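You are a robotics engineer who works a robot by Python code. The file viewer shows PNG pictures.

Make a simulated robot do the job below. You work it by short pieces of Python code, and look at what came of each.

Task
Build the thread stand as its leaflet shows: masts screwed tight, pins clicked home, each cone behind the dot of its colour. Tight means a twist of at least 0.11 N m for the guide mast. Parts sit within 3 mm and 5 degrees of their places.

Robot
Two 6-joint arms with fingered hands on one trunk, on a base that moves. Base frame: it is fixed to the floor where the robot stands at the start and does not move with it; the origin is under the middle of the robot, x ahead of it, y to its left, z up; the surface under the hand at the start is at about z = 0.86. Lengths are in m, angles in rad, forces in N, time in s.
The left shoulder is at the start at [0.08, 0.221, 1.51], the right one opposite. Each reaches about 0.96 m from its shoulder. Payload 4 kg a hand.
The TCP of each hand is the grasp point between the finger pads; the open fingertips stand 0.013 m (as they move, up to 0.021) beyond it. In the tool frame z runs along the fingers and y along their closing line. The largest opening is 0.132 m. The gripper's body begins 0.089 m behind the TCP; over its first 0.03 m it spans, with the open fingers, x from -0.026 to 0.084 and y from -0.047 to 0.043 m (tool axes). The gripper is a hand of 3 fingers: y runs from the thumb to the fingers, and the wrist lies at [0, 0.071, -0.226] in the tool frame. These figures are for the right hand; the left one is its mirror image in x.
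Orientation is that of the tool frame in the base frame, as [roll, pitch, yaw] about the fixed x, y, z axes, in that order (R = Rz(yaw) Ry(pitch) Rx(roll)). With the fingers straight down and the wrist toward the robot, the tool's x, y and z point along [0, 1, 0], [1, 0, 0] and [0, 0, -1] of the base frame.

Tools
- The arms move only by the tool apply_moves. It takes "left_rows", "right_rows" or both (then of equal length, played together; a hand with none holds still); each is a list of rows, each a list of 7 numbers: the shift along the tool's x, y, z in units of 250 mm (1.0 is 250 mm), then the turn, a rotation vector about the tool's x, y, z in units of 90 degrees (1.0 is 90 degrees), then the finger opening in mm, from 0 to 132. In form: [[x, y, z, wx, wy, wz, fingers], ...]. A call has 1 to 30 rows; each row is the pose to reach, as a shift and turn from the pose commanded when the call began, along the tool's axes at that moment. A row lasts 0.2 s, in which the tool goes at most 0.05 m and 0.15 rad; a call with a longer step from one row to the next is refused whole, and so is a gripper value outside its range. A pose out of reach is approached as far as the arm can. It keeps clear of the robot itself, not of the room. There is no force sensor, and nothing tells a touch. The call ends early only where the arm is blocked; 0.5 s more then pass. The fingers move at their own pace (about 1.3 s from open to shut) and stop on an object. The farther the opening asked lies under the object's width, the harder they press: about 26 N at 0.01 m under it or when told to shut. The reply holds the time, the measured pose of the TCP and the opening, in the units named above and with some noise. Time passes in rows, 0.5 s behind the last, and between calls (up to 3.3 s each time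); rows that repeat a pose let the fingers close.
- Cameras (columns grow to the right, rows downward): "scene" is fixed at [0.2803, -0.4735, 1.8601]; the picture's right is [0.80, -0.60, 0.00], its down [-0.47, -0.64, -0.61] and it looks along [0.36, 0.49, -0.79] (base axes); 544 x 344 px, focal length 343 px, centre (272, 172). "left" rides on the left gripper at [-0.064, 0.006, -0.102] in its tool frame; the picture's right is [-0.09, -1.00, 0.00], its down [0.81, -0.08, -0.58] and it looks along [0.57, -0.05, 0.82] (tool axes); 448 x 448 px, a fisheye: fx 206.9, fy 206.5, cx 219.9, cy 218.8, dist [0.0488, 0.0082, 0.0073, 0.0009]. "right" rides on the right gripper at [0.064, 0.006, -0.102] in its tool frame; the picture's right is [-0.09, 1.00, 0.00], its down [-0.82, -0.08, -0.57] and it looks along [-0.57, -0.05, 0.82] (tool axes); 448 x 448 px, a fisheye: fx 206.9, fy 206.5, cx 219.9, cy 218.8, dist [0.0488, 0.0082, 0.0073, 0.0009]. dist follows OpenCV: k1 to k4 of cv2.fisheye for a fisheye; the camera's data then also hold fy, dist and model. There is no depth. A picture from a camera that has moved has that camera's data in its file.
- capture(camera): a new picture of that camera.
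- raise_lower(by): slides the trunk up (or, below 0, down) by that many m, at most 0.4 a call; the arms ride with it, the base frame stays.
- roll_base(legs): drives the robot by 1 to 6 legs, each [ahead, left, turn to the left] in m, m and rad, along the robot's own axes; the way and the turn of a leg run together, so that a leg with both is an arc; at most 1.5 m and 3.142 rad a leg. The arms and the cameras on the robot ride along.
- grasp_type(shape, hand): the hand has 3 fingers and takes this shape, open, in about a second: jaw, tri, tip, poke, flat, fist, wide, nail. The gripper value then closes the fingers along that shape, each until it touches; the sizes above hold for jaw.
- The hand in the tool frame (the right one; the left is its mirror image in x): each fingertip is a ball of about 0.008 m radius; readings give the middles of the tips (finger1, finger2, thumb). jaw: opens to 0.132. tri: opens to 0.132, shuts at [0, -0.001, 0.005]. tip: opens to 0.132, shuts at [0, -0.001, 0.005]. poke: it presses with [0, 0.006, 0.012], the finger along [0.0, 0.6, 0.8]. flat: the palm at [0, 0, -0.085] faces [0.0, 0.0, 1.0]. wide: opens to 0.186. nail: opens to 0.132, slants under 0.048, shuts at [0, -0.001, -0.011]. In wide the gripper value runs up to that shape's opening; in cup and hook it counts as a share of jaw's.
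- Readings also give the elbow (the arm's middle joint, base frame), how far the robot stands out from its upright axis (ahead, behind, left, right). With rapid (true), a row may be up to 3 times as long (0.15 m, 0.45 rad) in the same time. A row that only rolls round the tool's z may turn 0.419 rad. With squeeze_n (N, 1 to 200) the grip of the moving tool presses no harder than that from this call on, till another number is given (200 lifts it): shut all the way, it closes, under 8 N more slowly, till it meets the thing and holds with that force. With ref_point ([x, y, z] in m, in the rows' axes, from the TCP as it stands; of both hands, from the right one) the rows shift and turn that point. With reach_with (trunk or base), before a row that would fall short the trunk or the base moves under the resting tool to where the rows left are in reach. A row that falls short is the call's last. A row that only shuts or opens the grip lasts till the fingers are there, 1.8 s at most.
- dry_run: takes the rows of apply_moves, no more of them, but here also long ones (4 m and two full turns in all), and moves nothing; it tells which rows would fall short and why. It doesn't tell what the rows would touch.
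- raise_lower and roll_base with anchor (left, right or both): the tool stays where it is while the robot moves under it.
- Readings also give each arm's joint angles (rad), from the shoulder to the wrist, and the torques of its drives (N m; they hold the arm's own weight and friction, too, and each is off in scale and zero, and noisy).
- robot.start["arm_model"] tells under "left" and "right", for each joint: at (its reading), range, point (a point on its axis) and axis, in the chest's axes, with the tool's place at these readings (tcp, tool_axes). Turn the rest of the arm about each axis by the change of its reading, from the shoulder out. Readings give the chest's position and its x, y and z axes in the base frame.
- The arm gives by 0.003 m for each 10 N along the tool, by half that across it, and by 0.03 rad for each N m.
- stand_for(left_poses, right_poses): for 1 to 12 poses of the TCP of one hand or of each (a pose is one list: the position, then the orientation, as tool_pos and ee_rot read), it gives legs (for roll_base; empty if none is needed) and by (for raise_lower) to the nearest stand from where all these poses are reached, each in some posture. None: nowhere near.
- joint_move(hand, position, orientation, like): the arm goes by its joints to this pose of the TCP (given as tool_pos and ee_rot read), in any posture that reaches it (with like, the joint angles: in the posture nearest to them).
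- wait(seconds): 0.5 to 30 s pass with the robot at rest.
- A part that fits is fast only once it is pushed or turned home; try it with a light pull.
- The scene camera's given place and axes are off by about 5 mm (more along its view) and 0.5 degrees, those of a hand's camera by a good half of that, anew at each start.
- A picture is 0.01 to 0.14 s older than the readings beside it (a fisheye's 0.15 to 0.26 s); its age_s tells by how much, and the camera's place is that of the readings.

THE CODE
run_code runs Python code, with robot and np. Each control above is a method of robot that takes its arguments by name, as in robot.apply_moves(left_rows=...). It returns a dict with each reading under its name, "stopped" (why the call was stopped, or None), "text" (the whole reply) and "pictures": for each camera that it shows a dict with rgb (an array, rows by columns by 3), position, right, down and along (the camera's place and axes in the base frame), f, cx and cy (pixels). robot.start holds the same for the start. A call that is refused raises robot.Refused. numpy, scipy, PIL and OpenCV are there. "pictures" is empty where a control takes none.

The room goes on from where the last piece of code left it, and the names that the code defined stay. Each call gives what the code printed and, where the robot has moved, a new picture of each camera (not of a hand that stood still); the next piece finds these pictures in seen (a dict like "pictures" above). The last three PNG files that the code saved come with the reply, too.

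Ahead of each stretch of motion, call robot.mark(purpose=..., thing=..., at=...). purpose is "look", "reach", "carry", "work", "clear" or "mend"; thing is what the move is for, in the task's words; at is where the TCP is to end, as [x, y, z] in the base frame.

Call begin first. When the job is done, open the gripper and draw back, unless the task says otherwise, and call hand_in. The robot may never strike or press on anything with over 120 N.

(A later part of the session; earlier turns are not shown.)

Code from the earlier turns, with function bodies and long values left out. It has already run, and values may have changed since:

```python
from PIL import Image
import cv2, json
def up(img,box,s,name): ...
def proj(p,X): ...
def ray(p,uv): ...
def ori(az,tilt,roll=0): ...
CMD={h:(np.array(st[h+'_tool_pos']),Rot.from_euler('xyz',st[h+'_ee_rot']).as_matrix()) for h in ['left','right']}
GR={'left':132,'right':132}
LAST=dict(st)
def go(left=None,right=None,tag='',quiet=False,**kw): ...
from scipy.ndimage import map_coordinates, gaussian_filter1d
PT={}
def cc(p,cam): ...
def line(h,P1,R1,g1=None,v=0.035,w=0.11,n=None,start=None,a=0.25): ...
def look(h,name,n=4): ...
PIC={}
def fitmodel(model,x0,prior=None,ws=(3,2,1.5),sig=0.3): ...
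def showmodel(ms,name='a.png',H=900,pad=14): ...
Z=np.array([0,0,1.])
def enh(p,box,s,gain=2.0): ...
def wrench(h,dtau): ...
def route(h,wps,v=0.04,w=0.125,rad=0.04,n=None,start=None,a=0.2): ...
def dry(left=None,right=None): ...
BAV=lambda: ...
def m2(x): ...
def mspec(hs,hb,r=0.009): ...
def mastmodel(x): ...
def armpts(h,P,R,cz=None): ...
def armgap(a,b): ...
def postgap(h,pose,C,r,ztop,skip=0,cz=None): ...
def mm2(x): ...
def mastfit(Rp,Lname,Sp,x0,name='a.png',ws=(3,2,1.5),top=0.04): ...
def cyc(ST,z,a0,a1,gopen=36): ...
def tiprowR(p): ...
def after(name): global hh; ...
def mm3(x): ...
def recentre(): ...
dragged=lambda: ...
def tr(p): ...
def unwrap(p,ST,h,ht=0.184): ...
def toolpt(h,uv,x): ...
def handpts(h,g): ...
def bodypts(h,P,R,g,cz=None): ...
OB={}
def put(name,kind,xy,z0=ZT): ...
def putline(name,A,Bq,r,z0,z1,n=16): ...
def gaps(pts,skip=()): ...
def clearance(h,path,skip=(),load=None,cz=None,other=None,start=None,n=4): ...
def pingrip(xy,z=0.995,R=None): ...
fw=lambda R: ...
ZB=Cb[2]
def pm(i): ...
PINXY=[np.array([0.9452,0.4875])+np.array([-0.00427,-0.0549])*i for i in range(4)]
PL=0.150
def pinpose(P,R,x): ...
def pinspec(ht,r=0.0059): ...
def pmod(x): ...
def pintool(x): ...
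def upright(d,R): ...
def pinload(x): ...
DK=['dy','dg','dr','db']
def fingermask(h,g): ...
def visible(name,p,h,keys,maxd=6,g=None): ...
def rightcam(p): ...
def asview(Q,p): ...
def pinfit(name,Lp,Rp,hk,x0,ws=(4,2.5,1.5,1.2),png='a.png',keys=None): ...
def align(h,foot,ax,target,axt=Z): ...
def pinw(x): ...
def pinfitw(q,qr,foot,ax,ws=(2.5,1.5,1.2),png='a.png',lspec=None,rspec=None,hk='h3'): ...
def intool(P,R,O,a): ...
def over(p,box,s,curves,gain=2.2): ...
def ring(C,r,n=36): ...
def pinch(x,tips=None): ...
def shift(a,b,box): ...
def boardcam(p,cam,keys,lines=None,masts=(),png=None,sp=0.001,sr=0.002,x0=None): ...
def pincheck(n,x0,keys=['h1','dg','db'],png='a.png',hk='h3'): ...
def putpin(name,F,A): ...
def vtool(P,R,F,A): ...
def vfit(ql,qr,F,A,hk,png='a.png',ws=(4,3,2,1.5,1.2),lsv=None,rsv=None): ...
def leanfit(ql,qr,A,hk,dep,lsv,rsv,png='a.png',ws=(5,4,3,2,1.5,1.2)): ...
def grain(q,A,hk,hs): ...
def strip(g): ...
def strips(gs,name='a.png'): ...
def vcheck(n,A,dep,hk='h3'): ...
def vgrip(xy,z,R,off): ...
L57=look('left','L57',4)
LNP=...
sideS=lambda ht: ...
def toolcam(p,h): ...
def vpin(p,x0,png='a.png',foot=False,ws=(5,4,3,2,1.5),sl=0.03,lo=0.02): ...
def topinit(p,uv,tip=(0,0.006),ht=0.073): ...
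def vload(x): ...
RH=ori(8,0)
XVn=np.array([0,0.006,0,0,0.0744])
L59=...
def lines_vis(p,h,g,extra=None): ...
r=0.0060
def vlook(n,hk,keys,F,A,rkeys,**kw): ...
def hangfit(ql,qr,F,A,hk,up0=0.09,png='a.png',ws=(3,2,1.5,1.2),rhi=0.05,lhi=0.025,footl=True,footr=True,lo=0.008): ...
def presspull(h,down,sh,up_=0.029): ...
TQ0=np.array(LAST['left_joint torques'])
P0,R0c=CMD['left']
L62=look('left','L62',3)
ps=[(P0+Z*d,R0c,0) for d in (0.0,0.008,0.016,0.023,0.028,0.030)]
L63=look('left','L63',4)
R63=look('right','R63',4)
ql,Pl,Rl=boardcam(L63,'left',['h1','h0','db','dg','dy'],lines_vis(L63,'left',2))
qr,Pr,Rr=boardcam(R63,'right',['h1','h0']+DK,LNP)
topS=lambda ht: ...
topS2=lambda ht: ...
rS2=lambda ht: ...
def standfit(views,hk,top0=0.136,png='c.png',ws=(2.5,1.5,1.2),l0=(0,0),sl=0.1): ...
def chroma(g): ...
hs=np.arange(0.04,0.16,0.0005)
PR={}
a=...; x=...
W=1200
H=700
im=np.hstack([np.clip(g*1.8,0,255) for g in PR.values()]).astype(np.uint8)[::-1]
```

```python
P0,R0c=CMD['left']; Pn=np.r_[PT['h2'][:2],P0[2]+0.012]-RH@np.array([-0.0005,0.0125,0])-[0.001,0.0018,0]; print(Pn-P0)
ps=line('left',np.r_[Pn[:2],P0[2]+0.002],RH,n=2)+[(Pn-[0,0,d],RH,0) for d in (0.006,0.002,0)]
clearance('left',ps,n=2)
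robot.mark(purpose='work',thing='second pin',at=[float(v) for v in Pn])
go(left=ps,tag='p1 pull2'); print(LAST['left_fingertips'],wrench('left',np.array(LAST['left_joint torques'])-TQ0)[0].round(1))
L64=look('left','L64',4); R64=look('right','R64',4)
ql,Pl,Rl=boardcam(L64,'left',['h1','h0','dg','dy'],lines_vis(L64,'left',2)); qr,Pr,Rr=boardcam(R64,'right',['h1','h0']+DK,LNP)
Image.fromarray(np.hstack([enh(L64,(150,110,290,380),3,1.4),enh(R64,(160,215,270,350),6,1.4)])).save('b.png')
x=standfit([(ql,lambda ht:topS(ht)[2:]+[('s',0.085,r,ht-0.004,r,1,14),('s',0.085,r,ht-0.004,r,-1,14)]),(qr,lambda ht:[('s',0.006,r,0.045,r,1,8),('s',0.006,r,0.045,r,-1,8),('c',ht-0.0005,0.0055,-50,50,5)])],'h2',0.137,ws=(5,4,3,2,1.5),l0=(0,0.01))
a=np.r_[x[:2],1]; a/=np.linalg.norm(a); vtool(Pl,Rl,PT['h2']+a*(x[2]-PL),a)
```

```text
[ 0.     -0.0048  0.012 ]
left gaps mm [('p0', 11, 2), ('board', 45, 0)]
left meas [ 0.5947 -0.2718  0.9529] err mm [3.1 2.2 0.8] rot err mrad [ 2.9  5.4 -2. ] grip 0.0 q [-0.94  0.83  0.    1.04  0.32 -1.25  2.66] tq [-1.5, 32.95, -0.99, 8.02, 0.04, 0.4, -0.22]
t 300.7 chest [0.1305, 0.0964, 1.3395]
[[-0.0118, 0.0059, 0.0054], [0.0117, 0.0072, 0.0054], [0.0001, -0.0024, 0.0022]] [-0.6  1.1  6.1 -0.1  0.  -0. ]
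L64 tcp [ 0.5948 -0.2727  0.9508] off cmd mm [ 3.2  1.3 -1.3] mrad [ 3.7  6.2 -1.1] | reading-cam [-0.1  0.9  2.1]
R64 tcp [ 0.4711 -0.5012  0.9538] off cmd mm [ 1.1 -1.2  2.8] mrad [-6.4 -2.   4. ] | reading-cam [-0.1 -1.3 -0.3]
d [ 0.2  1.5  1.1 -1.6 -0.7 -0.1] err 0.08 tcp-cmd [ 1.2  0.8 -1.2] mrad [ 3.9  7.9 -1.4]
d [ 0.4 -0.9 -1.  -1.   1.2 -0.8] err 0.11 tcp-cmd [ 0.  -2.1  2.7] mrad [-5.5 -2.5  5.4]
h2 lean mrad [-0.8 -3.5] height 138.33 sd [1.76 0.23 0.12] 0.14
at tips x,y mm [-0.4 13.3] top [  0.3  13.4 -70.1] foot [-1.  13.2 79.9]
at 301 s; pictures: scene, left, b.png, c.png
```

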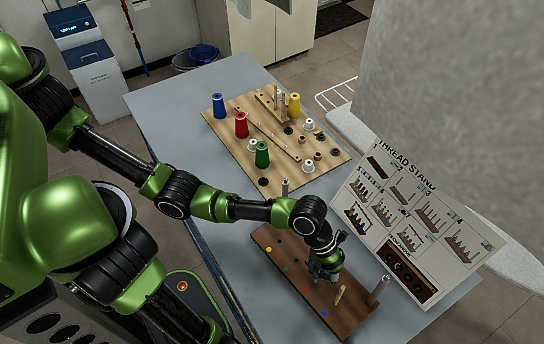

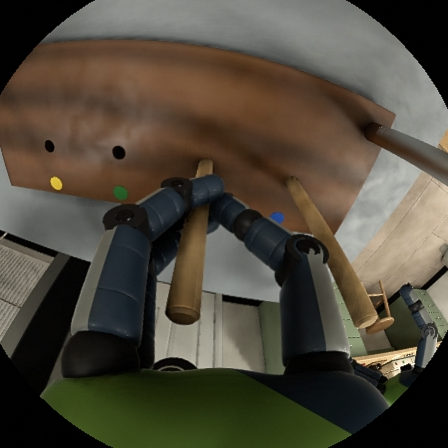

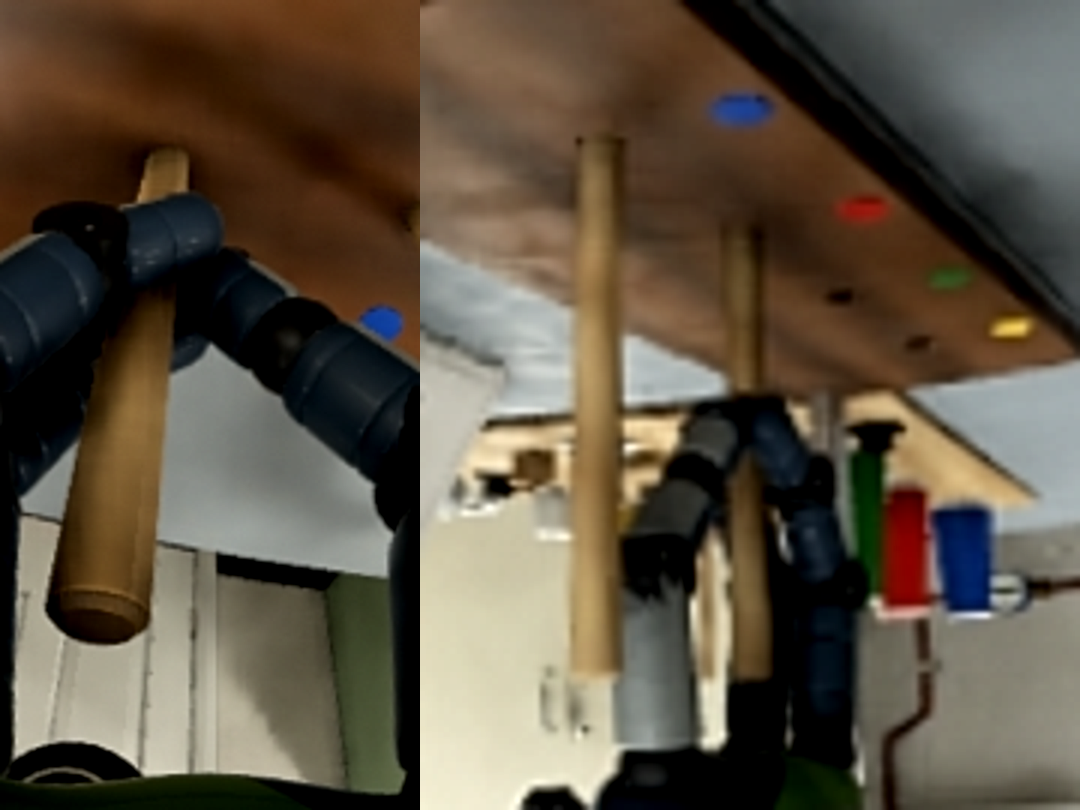

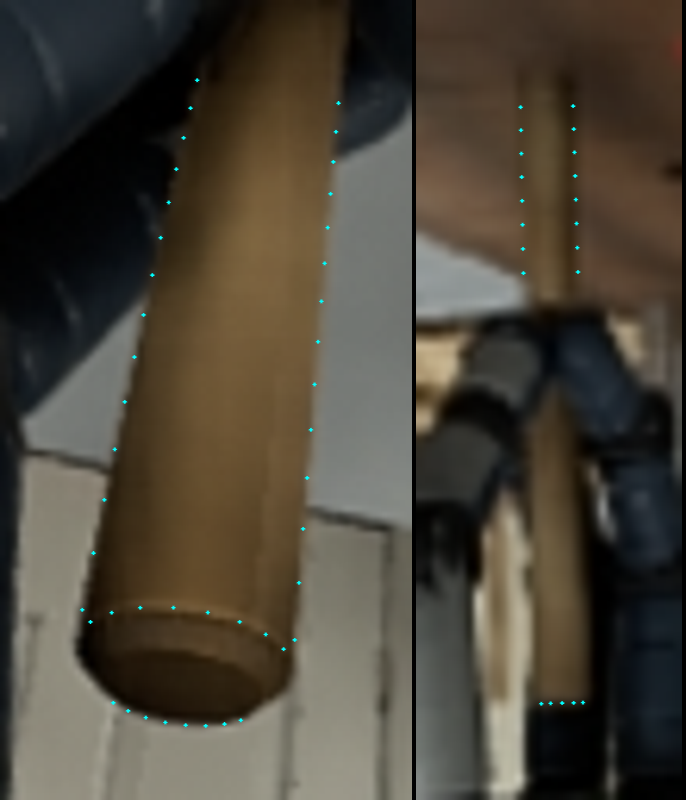

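```python
put('p1','pin',PT['h2'],ZB-0.014); put('p0','pin',PT['h3'],ZB-0.014)
def leavepin(h='left',dy=0.010):
    P0,R0c=CMD[h]; Pc=P0+R0c@np.array([0,dy,0])
    return [(P0+(Pc-P0)*0.25+[0,0,0.001],R0c,14),(P0+(Pc-P0)*0.65+[0,0,0.005],R0c,30),(Pc+[0,0,0.016],R0c,38)],Pc
OFFK=np.array([0.0022,0.0042,-0.0025])
def vgrip(xy,z,R,off): return np.r_[xy[:2],z]-R@np.array([0,0.0055,0])-off
print('p1 seen at',L57['tcp'][0]+L57['tcp'][1]@np.array([0.0015,0.0008,0]),PINXY[1])
RK=ori(76,0); Pg=vgrip(PINXY[2],0.950,RK,OFFK)
l0,Pc=leavepin()
l0+=[(Pc+[-0.003,0,0.042],RH,38),(Pc+[-0.012,0.001,0.072],RH,38)]
lp=route('left',[(Pc+[-0.025,0.01,0.10],RH,38),((0.567,0.0,1.06),ori(15,0),38),((0.68,0.13,1.085),ori(35,0),38),((0.87,0.33,1.085),ori(68,0),36),(Pg+[0,0,0.125],RK,36),(Pg,RK,36)],v=0.043,w=0.135,rad=0.03,start=l0[-1],n=25,a=0.15)
clearance('left',l0[2:]+lp,start=l0[1],n=6); print(dry(l0+lp))
```

```text
p1 seen at [0.9425 0.4341 0.951 ] [0.9409 0.4326]
left gaps mm [('p1', 8, 0), ('p0', 9, 0), ('p2', 9, 27), ('yellow', 11, 27), ('mast1', 31, 12), ('p3', 35, 27)]
left rows 30 bad 0 max step [0.0425 0.0887]
['every row is in reach']
True
at 301 s; pictures: scene
```

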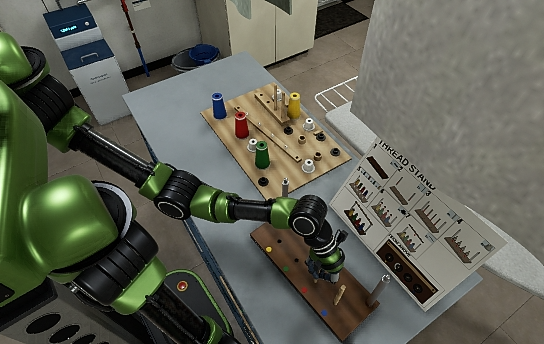

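```python
OFFK=np.array([0.001,0.003,-0.0025]); Pg=vgrip(PINXY[2],0.950,RK,OFFK)
lp=route('left',[(Pc+[-0.025,0.01,0.10],RH,38),((0.567,0.0,1.06),ori(15,0),38),((0.68,0.13,1.085),ori(35,0),38),((0.87,0.33,1.085),ori(68,0),36),(Pg+[0,0,0.125],RK,36),(Pg,RK,36)],v=0.043,w=0.135,rad=0.03,start=l0[-1],n=26,a=0.18)
robot.mark(purpose='clear',thing='second pin',at=[float(v) for v in l0[-1][0]])
go(left=l0,tag='release p1',quiet=True)
robot.mark(purpose='reach',thing='third pin',at=[float(v) for v in Pg])
go(left=lp,tag='to p2')
L65=look('left','L65',4); R65=look('right','R65',6)
qr,Pr,Rr=boardcam(R65,'right',['h1','h0']+DK,LNP)
standfit([(qr,sideS)],'h3',sl=0.005,png=None); standfit([(qr,sideS)],'h2',sl=0.005,png='c.png')
XV,fv,av=vpin(L65,[0,0.0055,0,0,0.0745],lo=-0.035)
```

```text
left meas [0.9438 0.3764 0.9514] err mm [ 2.8  3.  -1.1] rot err mrad [-0.3  2.8  2.1] grip 0.0363 q [ 0.12  0.94  0.    0.84  0.25 -1.12  2.76] tq [-0.83, 32.58, -0.94, 7.37, -0.02, 0.47, -0.28]
t 308.0 chest [0.131, 0.0993, 1.3395]
L65 tcp [0.9435 0.3758 0.9494] off cmd mm [ 2.5  2.5 -3.1] mrad [0.  1.7 2.1] | reading-cam [0.3 0.6 2. ]
R65 tcp [ 0.4709 -0.5009  0.954 ] off cmd mm [ 0.9 -0.9  3. ] mrad [-6.5 -2.1  3.9] | reading-cam [ 0.  -1.4 -0.2]
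d [ 0.3 -1.1 -1.2 -0.9  1.1 -0.7] err 0.11 tcp-cmd [-0.1 -2.1  2.7] mrad [-5.7 -2.6  5.2]
h3 lean mrad [-4.2  2. ] height 136.4 sd [2.81 4.23 0.19] 0.15
h2 lean mrad [-5.6  2. ] height 137.85 sd [2.45 4.54 0.28] 0.17
pin in hand [ -6.4   7.6  35.3 -26.7  75.5] sd [0.7 0.1 9.  1.5 0.3] 0.2 foot [-9.   9.6 79. ]
at 308 s; pictures: scene, left, c.png, a.png
```

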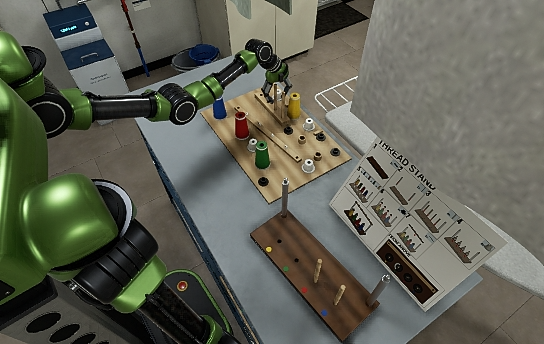

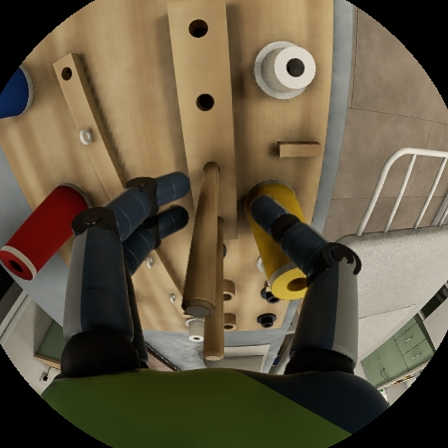

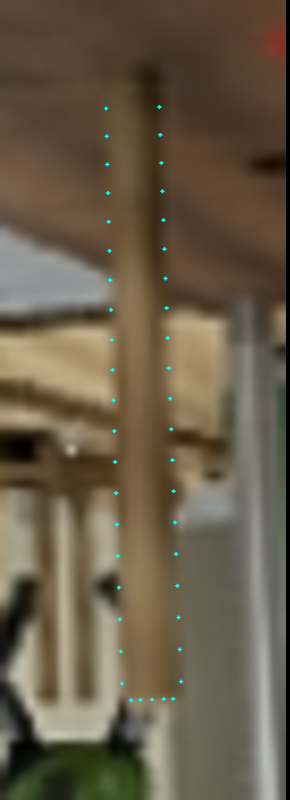

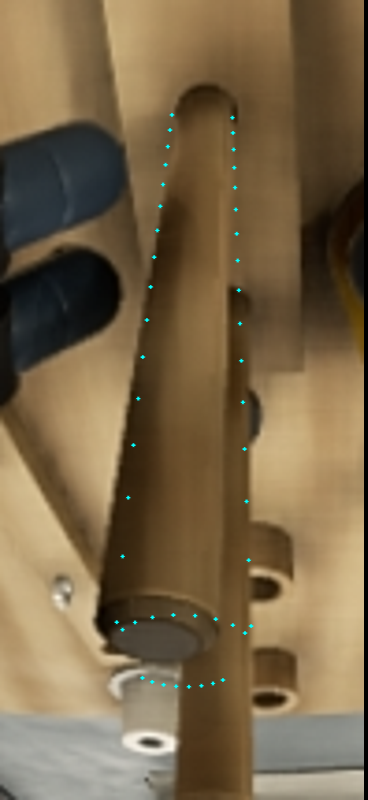

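```python
def rackpin(p,uvtop,png='a.png',zt=1.019):
    P,R=p['tcp']; qt=toolcam(p,'left'); zt_=(R.T@(np.r_[P[:2],zt]-P))[2]; up_=R.T@Z
    d=ray(qt,uvtop)[0]; T=qt['position']+d*((zt_-qt['position'][2])/d[2])
    def m(x): return [(qt,x[:3],up_,[('c',-0.0003,0.0047,100,260,10),('c',-0.0003,0.0047,-80,80,10),('s',-0.10,r,-0.004,r,1,16),('c',-0.129,0.0068,-70,70,10)])]
    x,sd,e=fitmodel(m,T,prior=lambda x:[(x[2]-zt_)/0.001],ws=(3,2,1.5)); showmodel(m(x),png,H=800,pad=20)
    c=x+up_*((0.0045-x[2])/up_[2]); print('top',(x*1000).round(1),'sd',(sd*1000).round(1),'at tips',(c*1000).round(1),round(e,2)); return c,x
c,x=rackpin(L65,(197.5,310))
```

```text
top [ -6.    7.4 -70.5] sd [0.5 0.1 0.3] at tips [-6.   7.3  4.5] 0.16
at 308 s; pictures: a.png
```

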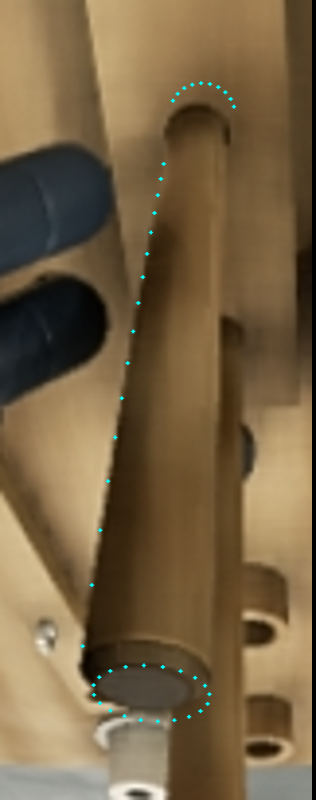

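```python
print(LAST['clock'],CMD['left'][0],GR)
Image.fromarray(np.hstack([enh(L65,(180,290,220,330),16,2.0),enh(L65,(192,150,232,190),16,1.4)])).save('a.png')
Image.fromarray(np.hstack([enh(L57,(197,298,237,338),16,2.0),enh(L57,(200,155,240,195),16,1.4)])).save('b.png')
for p,k in ((L57,'L57'),(L65,'L65')):
    q=cc(p,'left'); P,R=p['tcp']; print(k,P)
    for i in (1,2,3): print(i,proj(q,[np.r_[PINXY[i][:2],1.019],np.r_[PINXY[i][:2],0.89]]).round(1).tolist())
```

```text
308.0 [0.941  0.3734 0.9525] {'left': 36, 'right': 110}
L57 [0.9437 0.4353 0.951 ]
1 [[214.6, 320.2], [218.4, 173.7]]
2 [[234.2, 362.3], [228.6, 224.7]]
3 [[243.1, 380.6], [235.8, 262.0]]
L65 [0.9435 0.3758 0.9494]
1 [[155.5, 154.0], [205.6, 102.3]]
2 [[199.8, 319.1], [212.2, 169.8]]
3 [[215.0, 363.3], [217.5, 222.7]]
at 308 s; pictures: a.png, b.png
```

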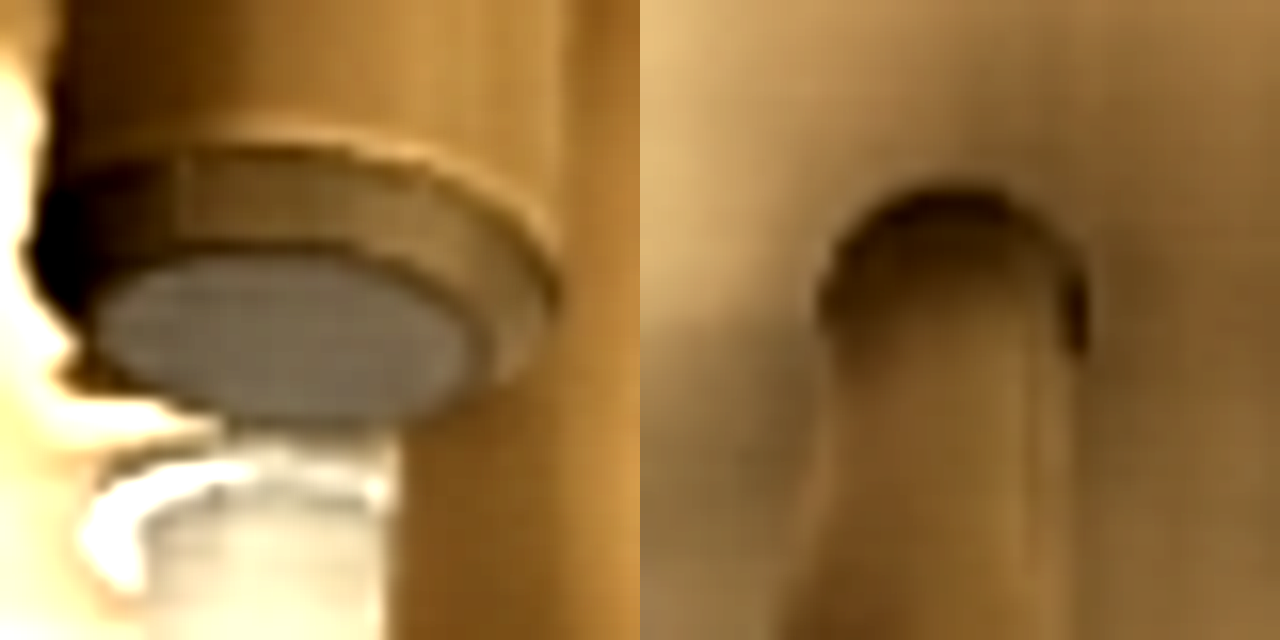

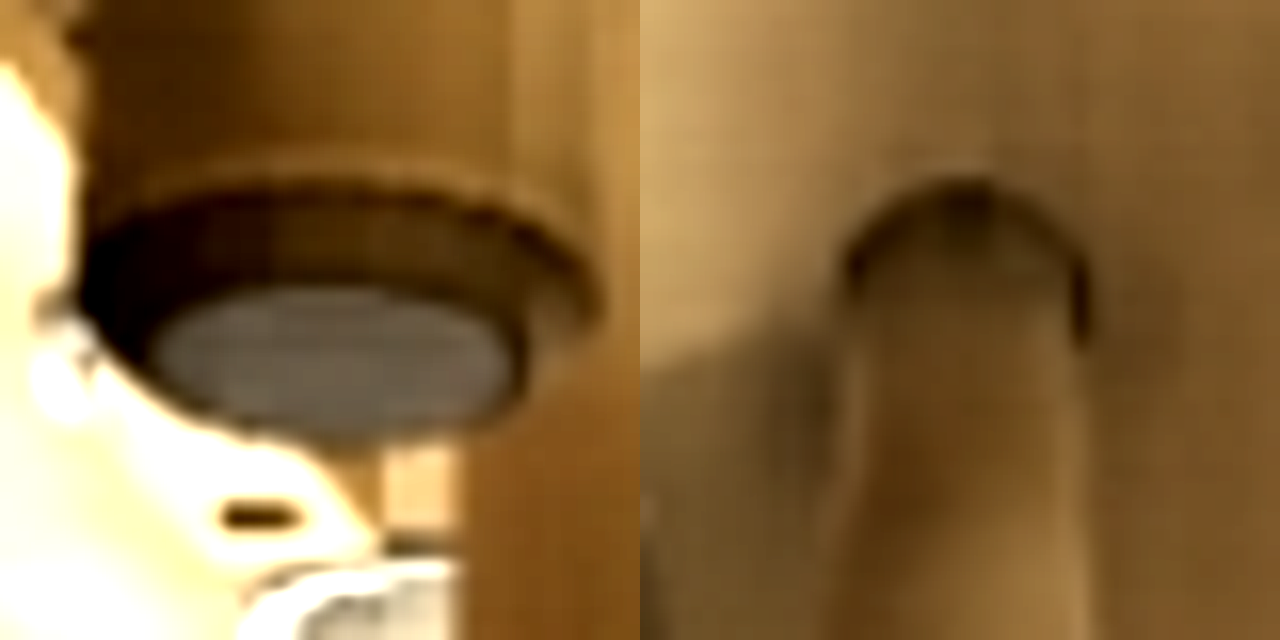

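```python
def topbywidth(p,uv,ul,ur,rr=0.006):
    qt=toolcam(p,'left'); a,b=ray(qt,[ul,ur]); D=rr/np.sin(np.arccos(a@b)/2); return qt['position']+ray(qt,uv)[0]*(D+0.0)
print(topbywidth(L57,(217.6,320.0),(201.5,316),(234.2,316.8))*1000, topbywidth(L65,(197.5,310.6),(181.4,305.2),(214.5,308.2))*1000)
for p,uv in ((L57,(219.9,172.9)),(L65,(211.1,169.2))):
    qt=toolcam(p,'left'); d=ray(qt,uv)[0]
    print([ ((qt['position']+d*((z-qt['position'][2])/d[2]))*1000).round(1) for z in (0.060,0.063)])
```

```text
[  5.3471   0.762  -66.7711] [  2.4843   8.2781 -64.8565]
[array([ 2.3,  0.3, 60. ]), array([ 3.5,  0.2, 63. ])]
[array([-0.4,  7.9, 60. ]), array([ 0.8,  8. , 63. ])]
at 308 s; pictures: none, as the robot has not moved
```

```python
P0,R0c=CMD['left']; P1=P0+R0c@np.array([0.0005,0.0023,0])
robot.mark(purpose='reach',thing='third pin',at=[float(v) for v in P1])
go(left=[(P1,R0c,18),(P1,R0c,0)],tag='grip p2',squeeze_n=4)
ft=np.array(LAST['left_fingertips']); print(ft)
L66=look('left','L66',3); up(L66['rgb'],(150,130,290,340),4,'a.png')
OB.pop('p2',None)
OFFB=np.array([0.0013,0.0012,-0.001]); Ph=PT['h1']+[0,0,0.009]-RH@np.array([0,0.0062,0.080])-OFFB
Pa=CMD['left'][0]
lp=[(Pa+[0,0,d],R0c,0) for d in (0.003,0.011,0.024)]
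lp+=route('left',[(Pa+[0,0,0.065],R0c,0),((0.86,0.33,1.09),ori(62,0),0),((0.68,0.13,1.085),ori(35,0),0),((0.567,0.0,1.055),ori(15,0),0),((0.570,-0.10,1.015),RH,0),(Ph+[0,0,0.008],RH,0)],v=0.043,w=0.13,rad=0.03,start=lp[2],n=22,a=0.16)+[(Ph+[0,0,0.002],RH,0),(Ph,RH,0)]
print(clearance('left',lp,load=vload(XVn),skip=('rack','table'),n=5), dry(lp))
```

```text
left meas [0.9409 0.3758 0.9512] err mm [ 2.3  2.4 -1.3] rot err mrad [-0.3  2.8  2.1] grip 0.0014 q [ 0.12  0.92  0.    0.86  0.25 -1.13  2.76] tq [-1.08, 32.39, -0.75, 7.29, -0.14, 0.37, -0.21]
t 310.0 chest [0.131, 0.0993, 1.3394]
[[-0.0122  0.0088  0.0049]
 [ 0.0129  0.0091  0.0051]
 [ 0.0001 -0.0089  0.004 ]]
L66 tcp [0.9418 0.376  0.95  ] off cmd mm [ 3.1  2.5 -2.5] mrad [0.5 1.6 3.1] | reading-cam [-0.9 -0.2  1.2]
left gaps mm [('board', 10, 26), ('p1', 18, 26), ('yellow', 21, 0), ('p3', 25, 5), ('mast1', 29, 20)]
left rows 27 bad 0 max step [0.0414 0.0872]
['every row is in reach']
0.009922948844517615 True
at 310 s; pictures: scene, left, a.png
```

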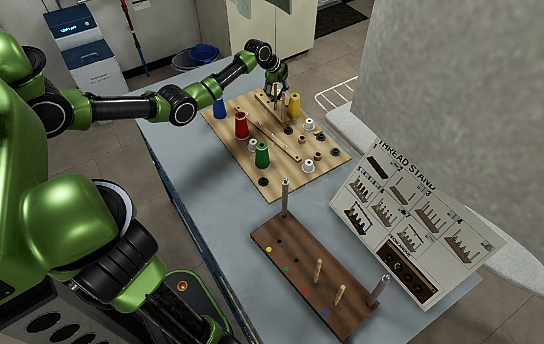

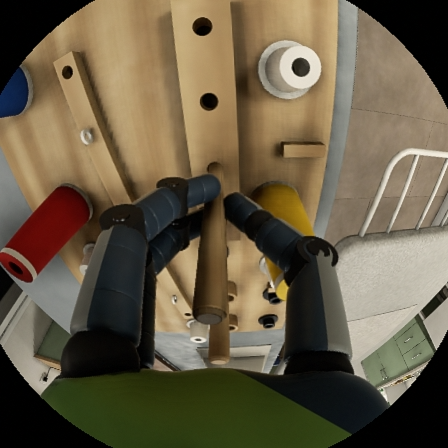

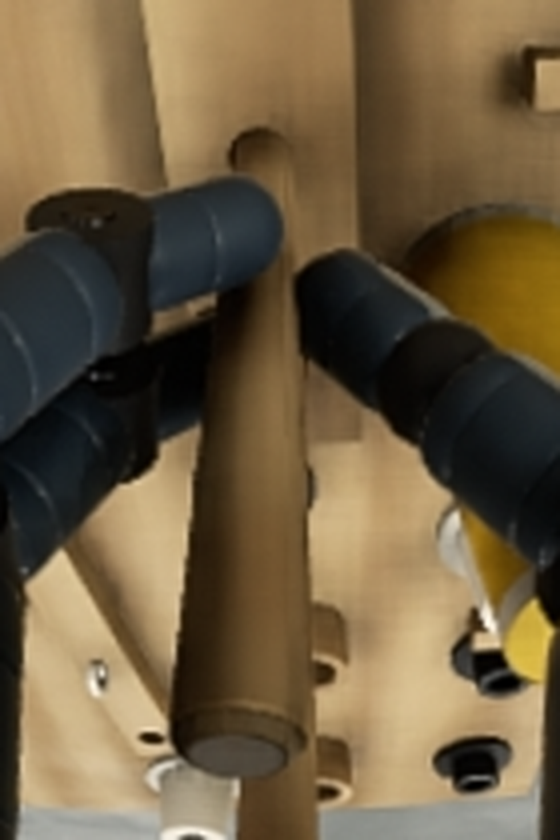

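```python
robot.mark(purpose='carry',thing='third pin',at=[float(v) for v in Ph])
go(left=lp,tag='carry p2'); print(LAST['left_fingertips'])
L67=look('left','L67',6); R67=look('right','R67',4)
ql,Pl,Rl=boardcam(L67,'left',['h0','dy'],lines_vis(L67,'left',2),png='c.png'); qr,Pr,Rr=boardcam(R67,'right',['h0']+DK,LNP)
Image.fromarray(np.hstack([enh(L67,(160,130,270,340),5,1.4),enh(R67,(200,235,260,340),10,1.4)])).save('b.png')
```

```text
left meas [ 0.5905 -0.1866  0.9706] err mm [ 2.3  0.3 -2.2] rot err mrad [1.6 7.3 3. ] grip 0.0014 q [-0.86  0.64  0.    1.45  0.36 -1.48  2.66] tq [-1.32, 27.03, -0.87, 6.78, -0.08, 0.47, -0.26]
t 315.8 chest [0.1321, 0.0971, 1.339]
[[-0.0122, 0.0088, 0.0049], [0.0129, 0.0091, 0.0051], [-0.0007, -0.0077, 0.0038]]
L67 tcp [ 0.5913 -0.1867  0.9701] off cmd mm [ 3.1  0.2 -2.7] mrad [1.1 6.6 4.3] | reading-cam [-0.8  0.1  0.5]
R67 tcp [ 0.4709 -0.5008  0.954 ] off cmd mm [ 0.9 -0.8  3. ] mrad [-6.5 -2.1  4. ] | reading-cam [-0.1 -1.4 -0.2]
d [-0.4  2.1 -1.5 -0.7 -2.6 -0.2] err 0.09 tcp-cmd [ 2.   0.7 -0.1] mrad [3.1 7.7 2.9]
d [ 0.2 -1.  -1.2 -0.5  0.9 -0.8] err 0.09 tcp-cmd [-0.1 -2.   2.7] mrad [-6.1 -2.5  5.2]
at 316 s; pictures: scene, left, c.png, b.png
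```

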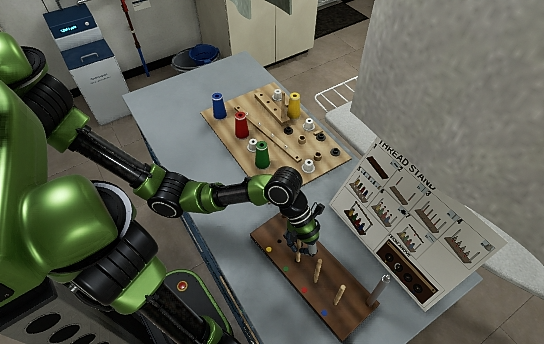

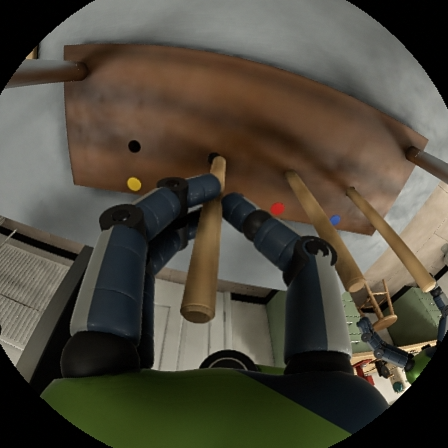

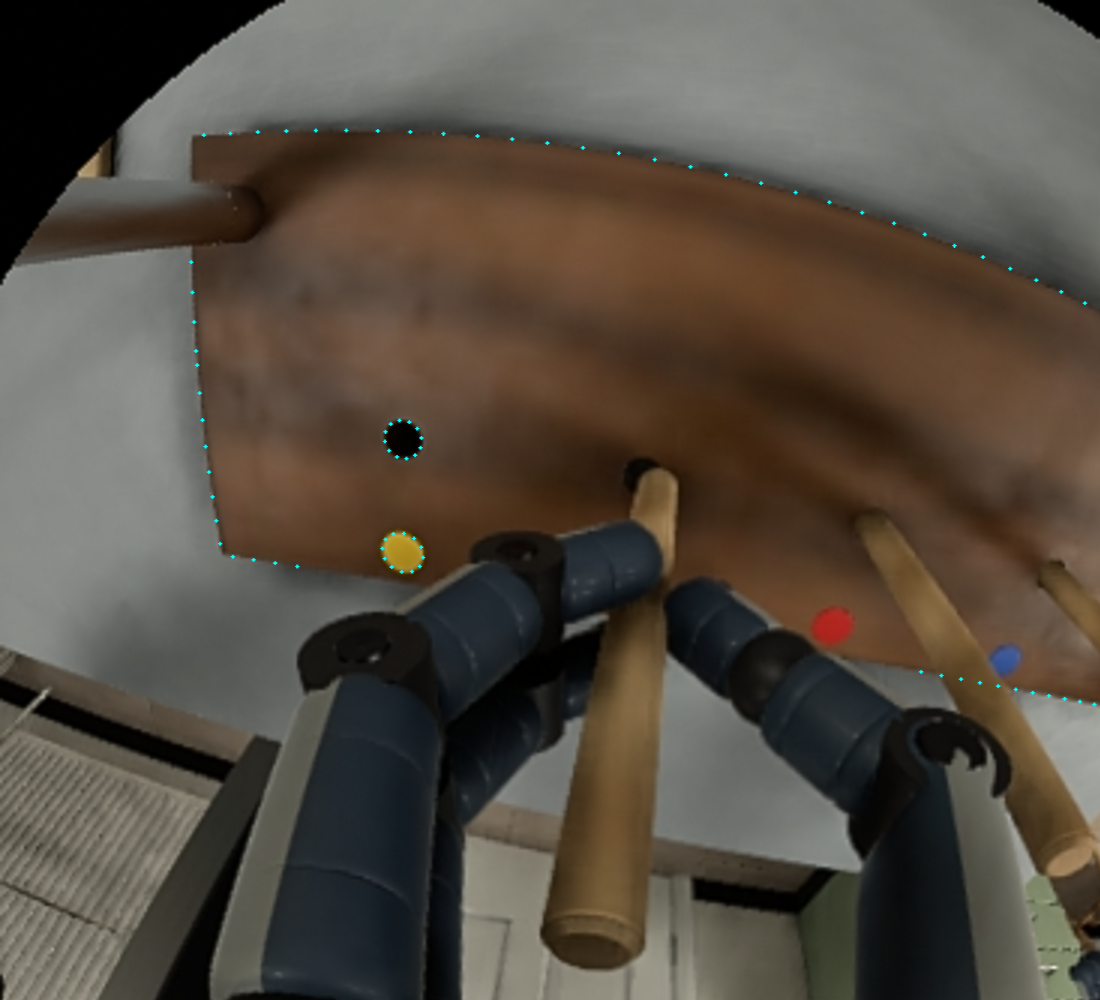

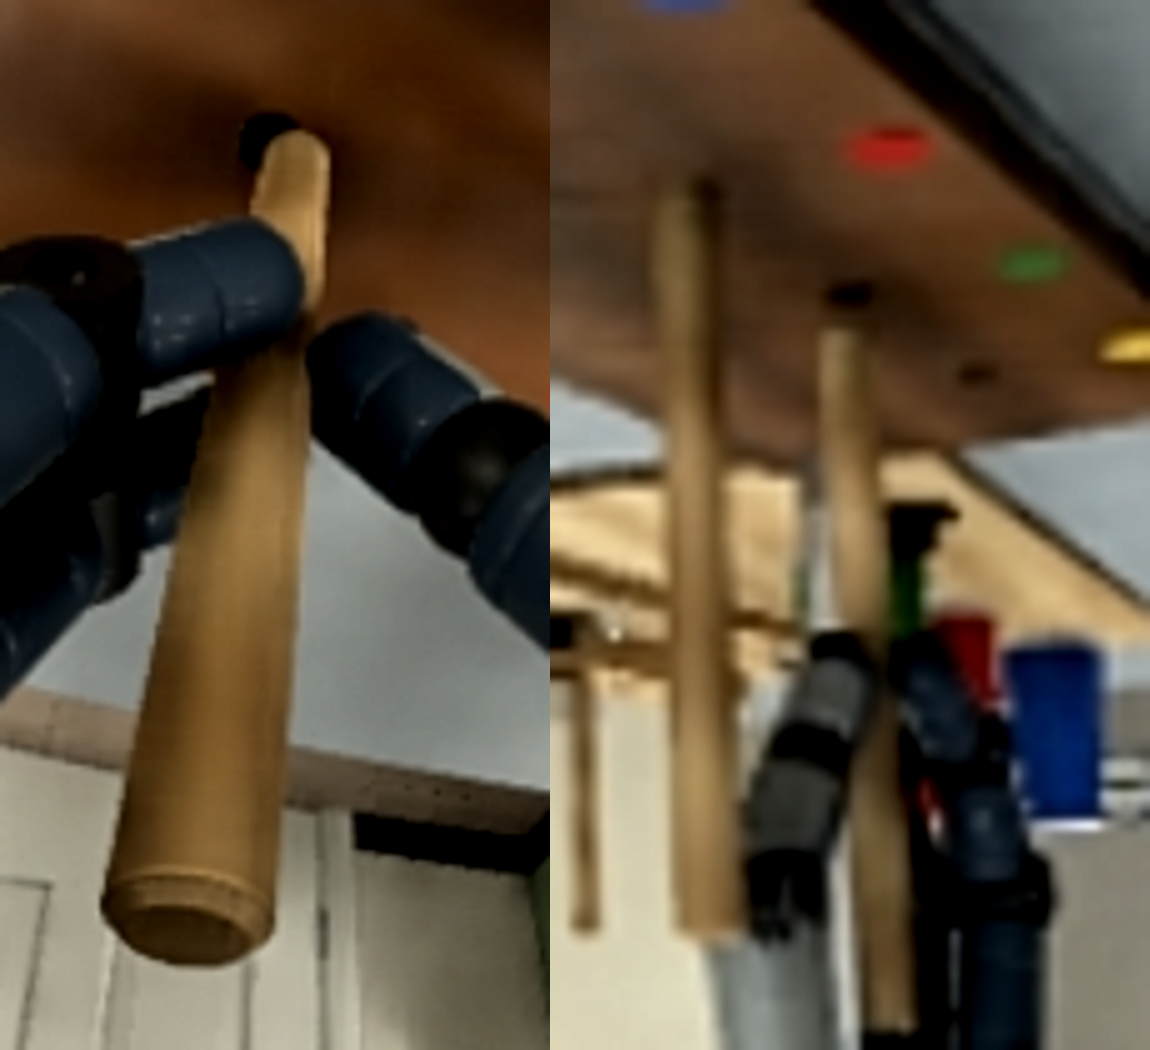

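```python
def hanginit(ql,Pl,Rl,uvtop,uvfoot,ztop):
    d=Rl.T@ray(ql,uvtop)[0]; o=Rl.T@(ql['position']-Pl); T=Pl+Rl@(o+d*((ztop-o[2])/d[2]))
    d=ray(ql,uvfoot)[0]; v=ql['position']-T; b=v@d; t=-b+np.sqrt(b*b-v@v+PL**2); F=ql['position']+d*t
    return F,(T-F)/PL
F,A=hanginit(ql,Pl,Rl,(197.5,315.9),(219.5,161.5),-0.0695); print((F-PT['h1'])*1000,A)
F23,A23=hangfit(ql,qr,F,A,'h1',ws=(2,1.5,1.2),rhi=0.03); c=vtool(Pl,Rl,F23,A23)
Image.fromarray(np.hstack([enh(L67,(340,268,376,304),14,1.4),enh(L67,(410,268,446,304),14,1.4),enh(L59,(343,268,379,304),14,1.4)])).save('b.png')
Image.fromarray(np.hstack([enh(R67,(178,312,228,342),16,1.2)])).save('c.png')
```

```text
[ 1.496  -5.293   9.5371] [0.0113 0.0448 0.9989]
foot-hole [ 1.5  -4.67  9.53] axis [0.0031 0.0421 0.9991] sd [0.11 0.08 0.14 1.93 0.7 ] err 0.13
at tips x,y mm [-0.9  5. ] top [ -1.    8.4 -69.5] foot [-0.8  1.6 80.3]
at 316 s; pictures: a.png, b.png, c.png
```

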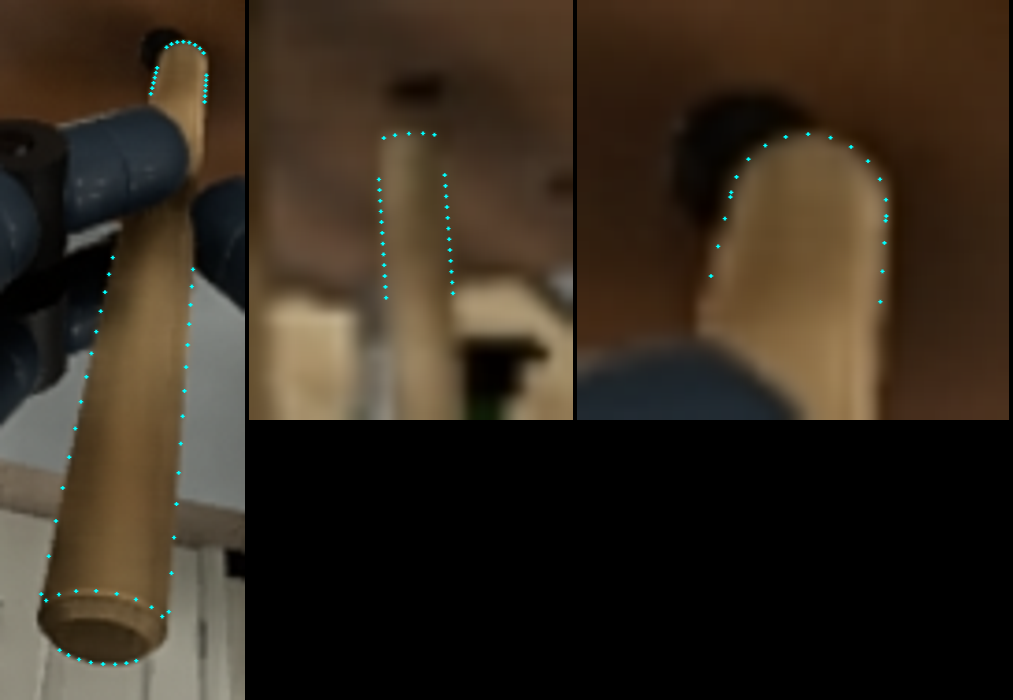

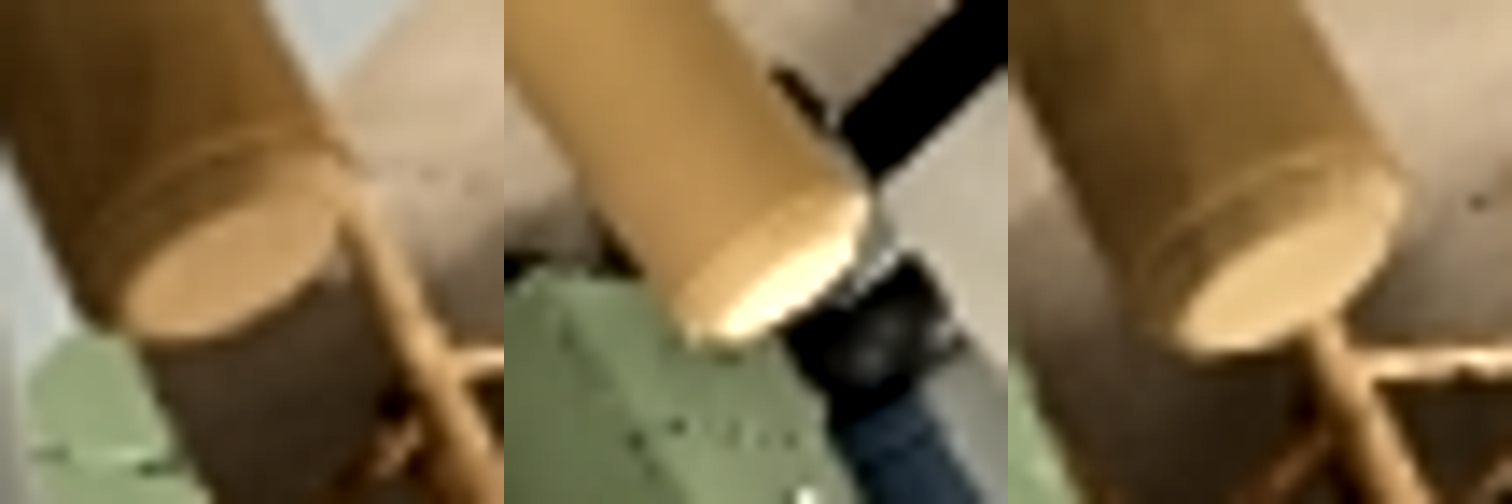

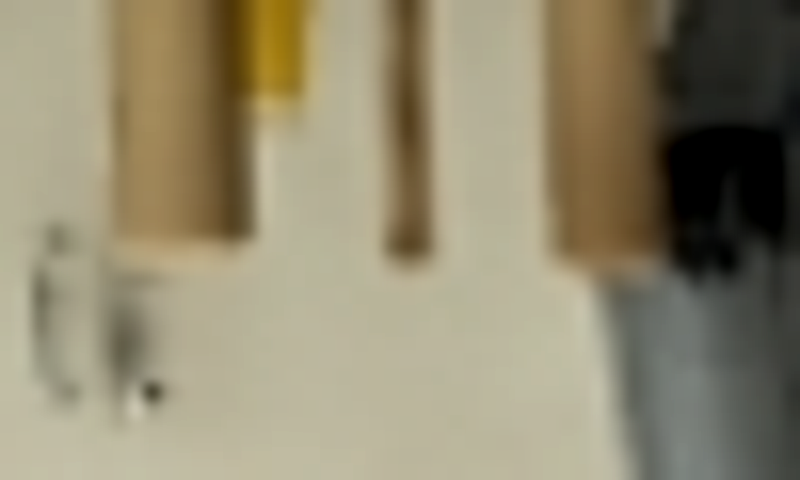

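```python
def heightof(q,hk,uv):
    d=ray(q,uv)[0]; o=q['position']; t=((PT[hk]-o)[:2]@d[:2])/(d[:2]@d[:2]); X=o+d*t; return ((X-PT[hk])*1000).round(1)
print('h2',heightof(ql,'h2',(355.9,286.3)),'h3',heightof(ql,'h3',(429.9,287.9)))
print('right cam h3',heightof(qr,'h3',(178+185/16-.5,312+270/16-.5)),'h2',heightof(qr,'h2',(178+607/16-.5,312+280/16-.5)))
Pu,Ru=align('left',F23,A23,PT['h1']+[0.0003,0,0.0045]); print(Pu-CMD['left'][0])
ps=line('left',Pu,Ru,n=2)+[(Pu+[0,0,-d],Ru,0) for d in (0.001,0.004,0.0075,0.0095)]
robot.mark(purpose='work',thing='third pin',at=[float(v) for v in ps[-1][0]])
go(left=ps,tag='p2 enter'); print(LAST['left_fingertips'])
Ft,At=Rl.T@(F23-Pl),Rl.T@A23
L68=look('left','L68',4); R68=look('right','R68',3)
ql,Pl,Rl=boardcam(L68,'left',['h0','dy','dr'],lines_vis(L68,'left',2)); print('pred foot',((Pl+Rl@Ft-PT['h1'])*1000).round(1),(Rl@At).round(3),'top shift px',shift(L67['rgb'],L68['rgb'],(183,303,213,322)))
Image.fromarray(np.hstack([enh(L68,(160,130,270,340),5,1.4),enh(R68,(200,235,260,340),10,1.4)])).save('b.png')
```

```text
h2 [ -0.5   0.4 137.8] h3 [ -1.    0.4 138.6]
right cam h3 [ -0.8   0.5 138.2] h2 [ -0.5   0.2 139.7]
[-0.0014  0.0013 -0.0052]
left meas [ 0.5895 -0.1837  0.9584] err mm [2.8 2.  0.4] rot err mrad [-1.3  4.8  4.1] grip 0.0015 q [-0.87  0.64  0.    1.42  0.33 -1.48  2.65] tq [-1.56, 25.49, -0.8, 5.15, -0.21, 0.27, -0.19]
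t 317.4 chest [0.1318, 0.0971, 1.3391]
[[-0.0118, 0.0079, 0.005], [0.0129, 0.0091, 0.0051], [0.0004, -0.0073, 0.0033]]
L68 tcp [ 0.5913 -0.1833  0.9586] off cmd mm [4.5 2.4 0.6] mrad [-2.3  5.4  5.1] | reading-cam [-1.8 -0.4 -0.2]
R68 tcp [ 0.4708 -0.501   0.954 ] off cmd mm [ 0.8 -1.   3. ] mrad [-6.5 -2.2  3.9] | reading-cam [-0.  -1.3 -0.2]
d [-0.4  2.5  1.9 -1.9 -3.2 -1.1] err 0.11 tcp-cmd [1.1 2.3 0.6] mrad [0.4 8.  4.2]
pred foot [-0.6  1.4 -4.3] [0.    0.003 1.   ] top shift px [-4.42  1.74]
at 317 s; pictures: scene, left, b.png
```

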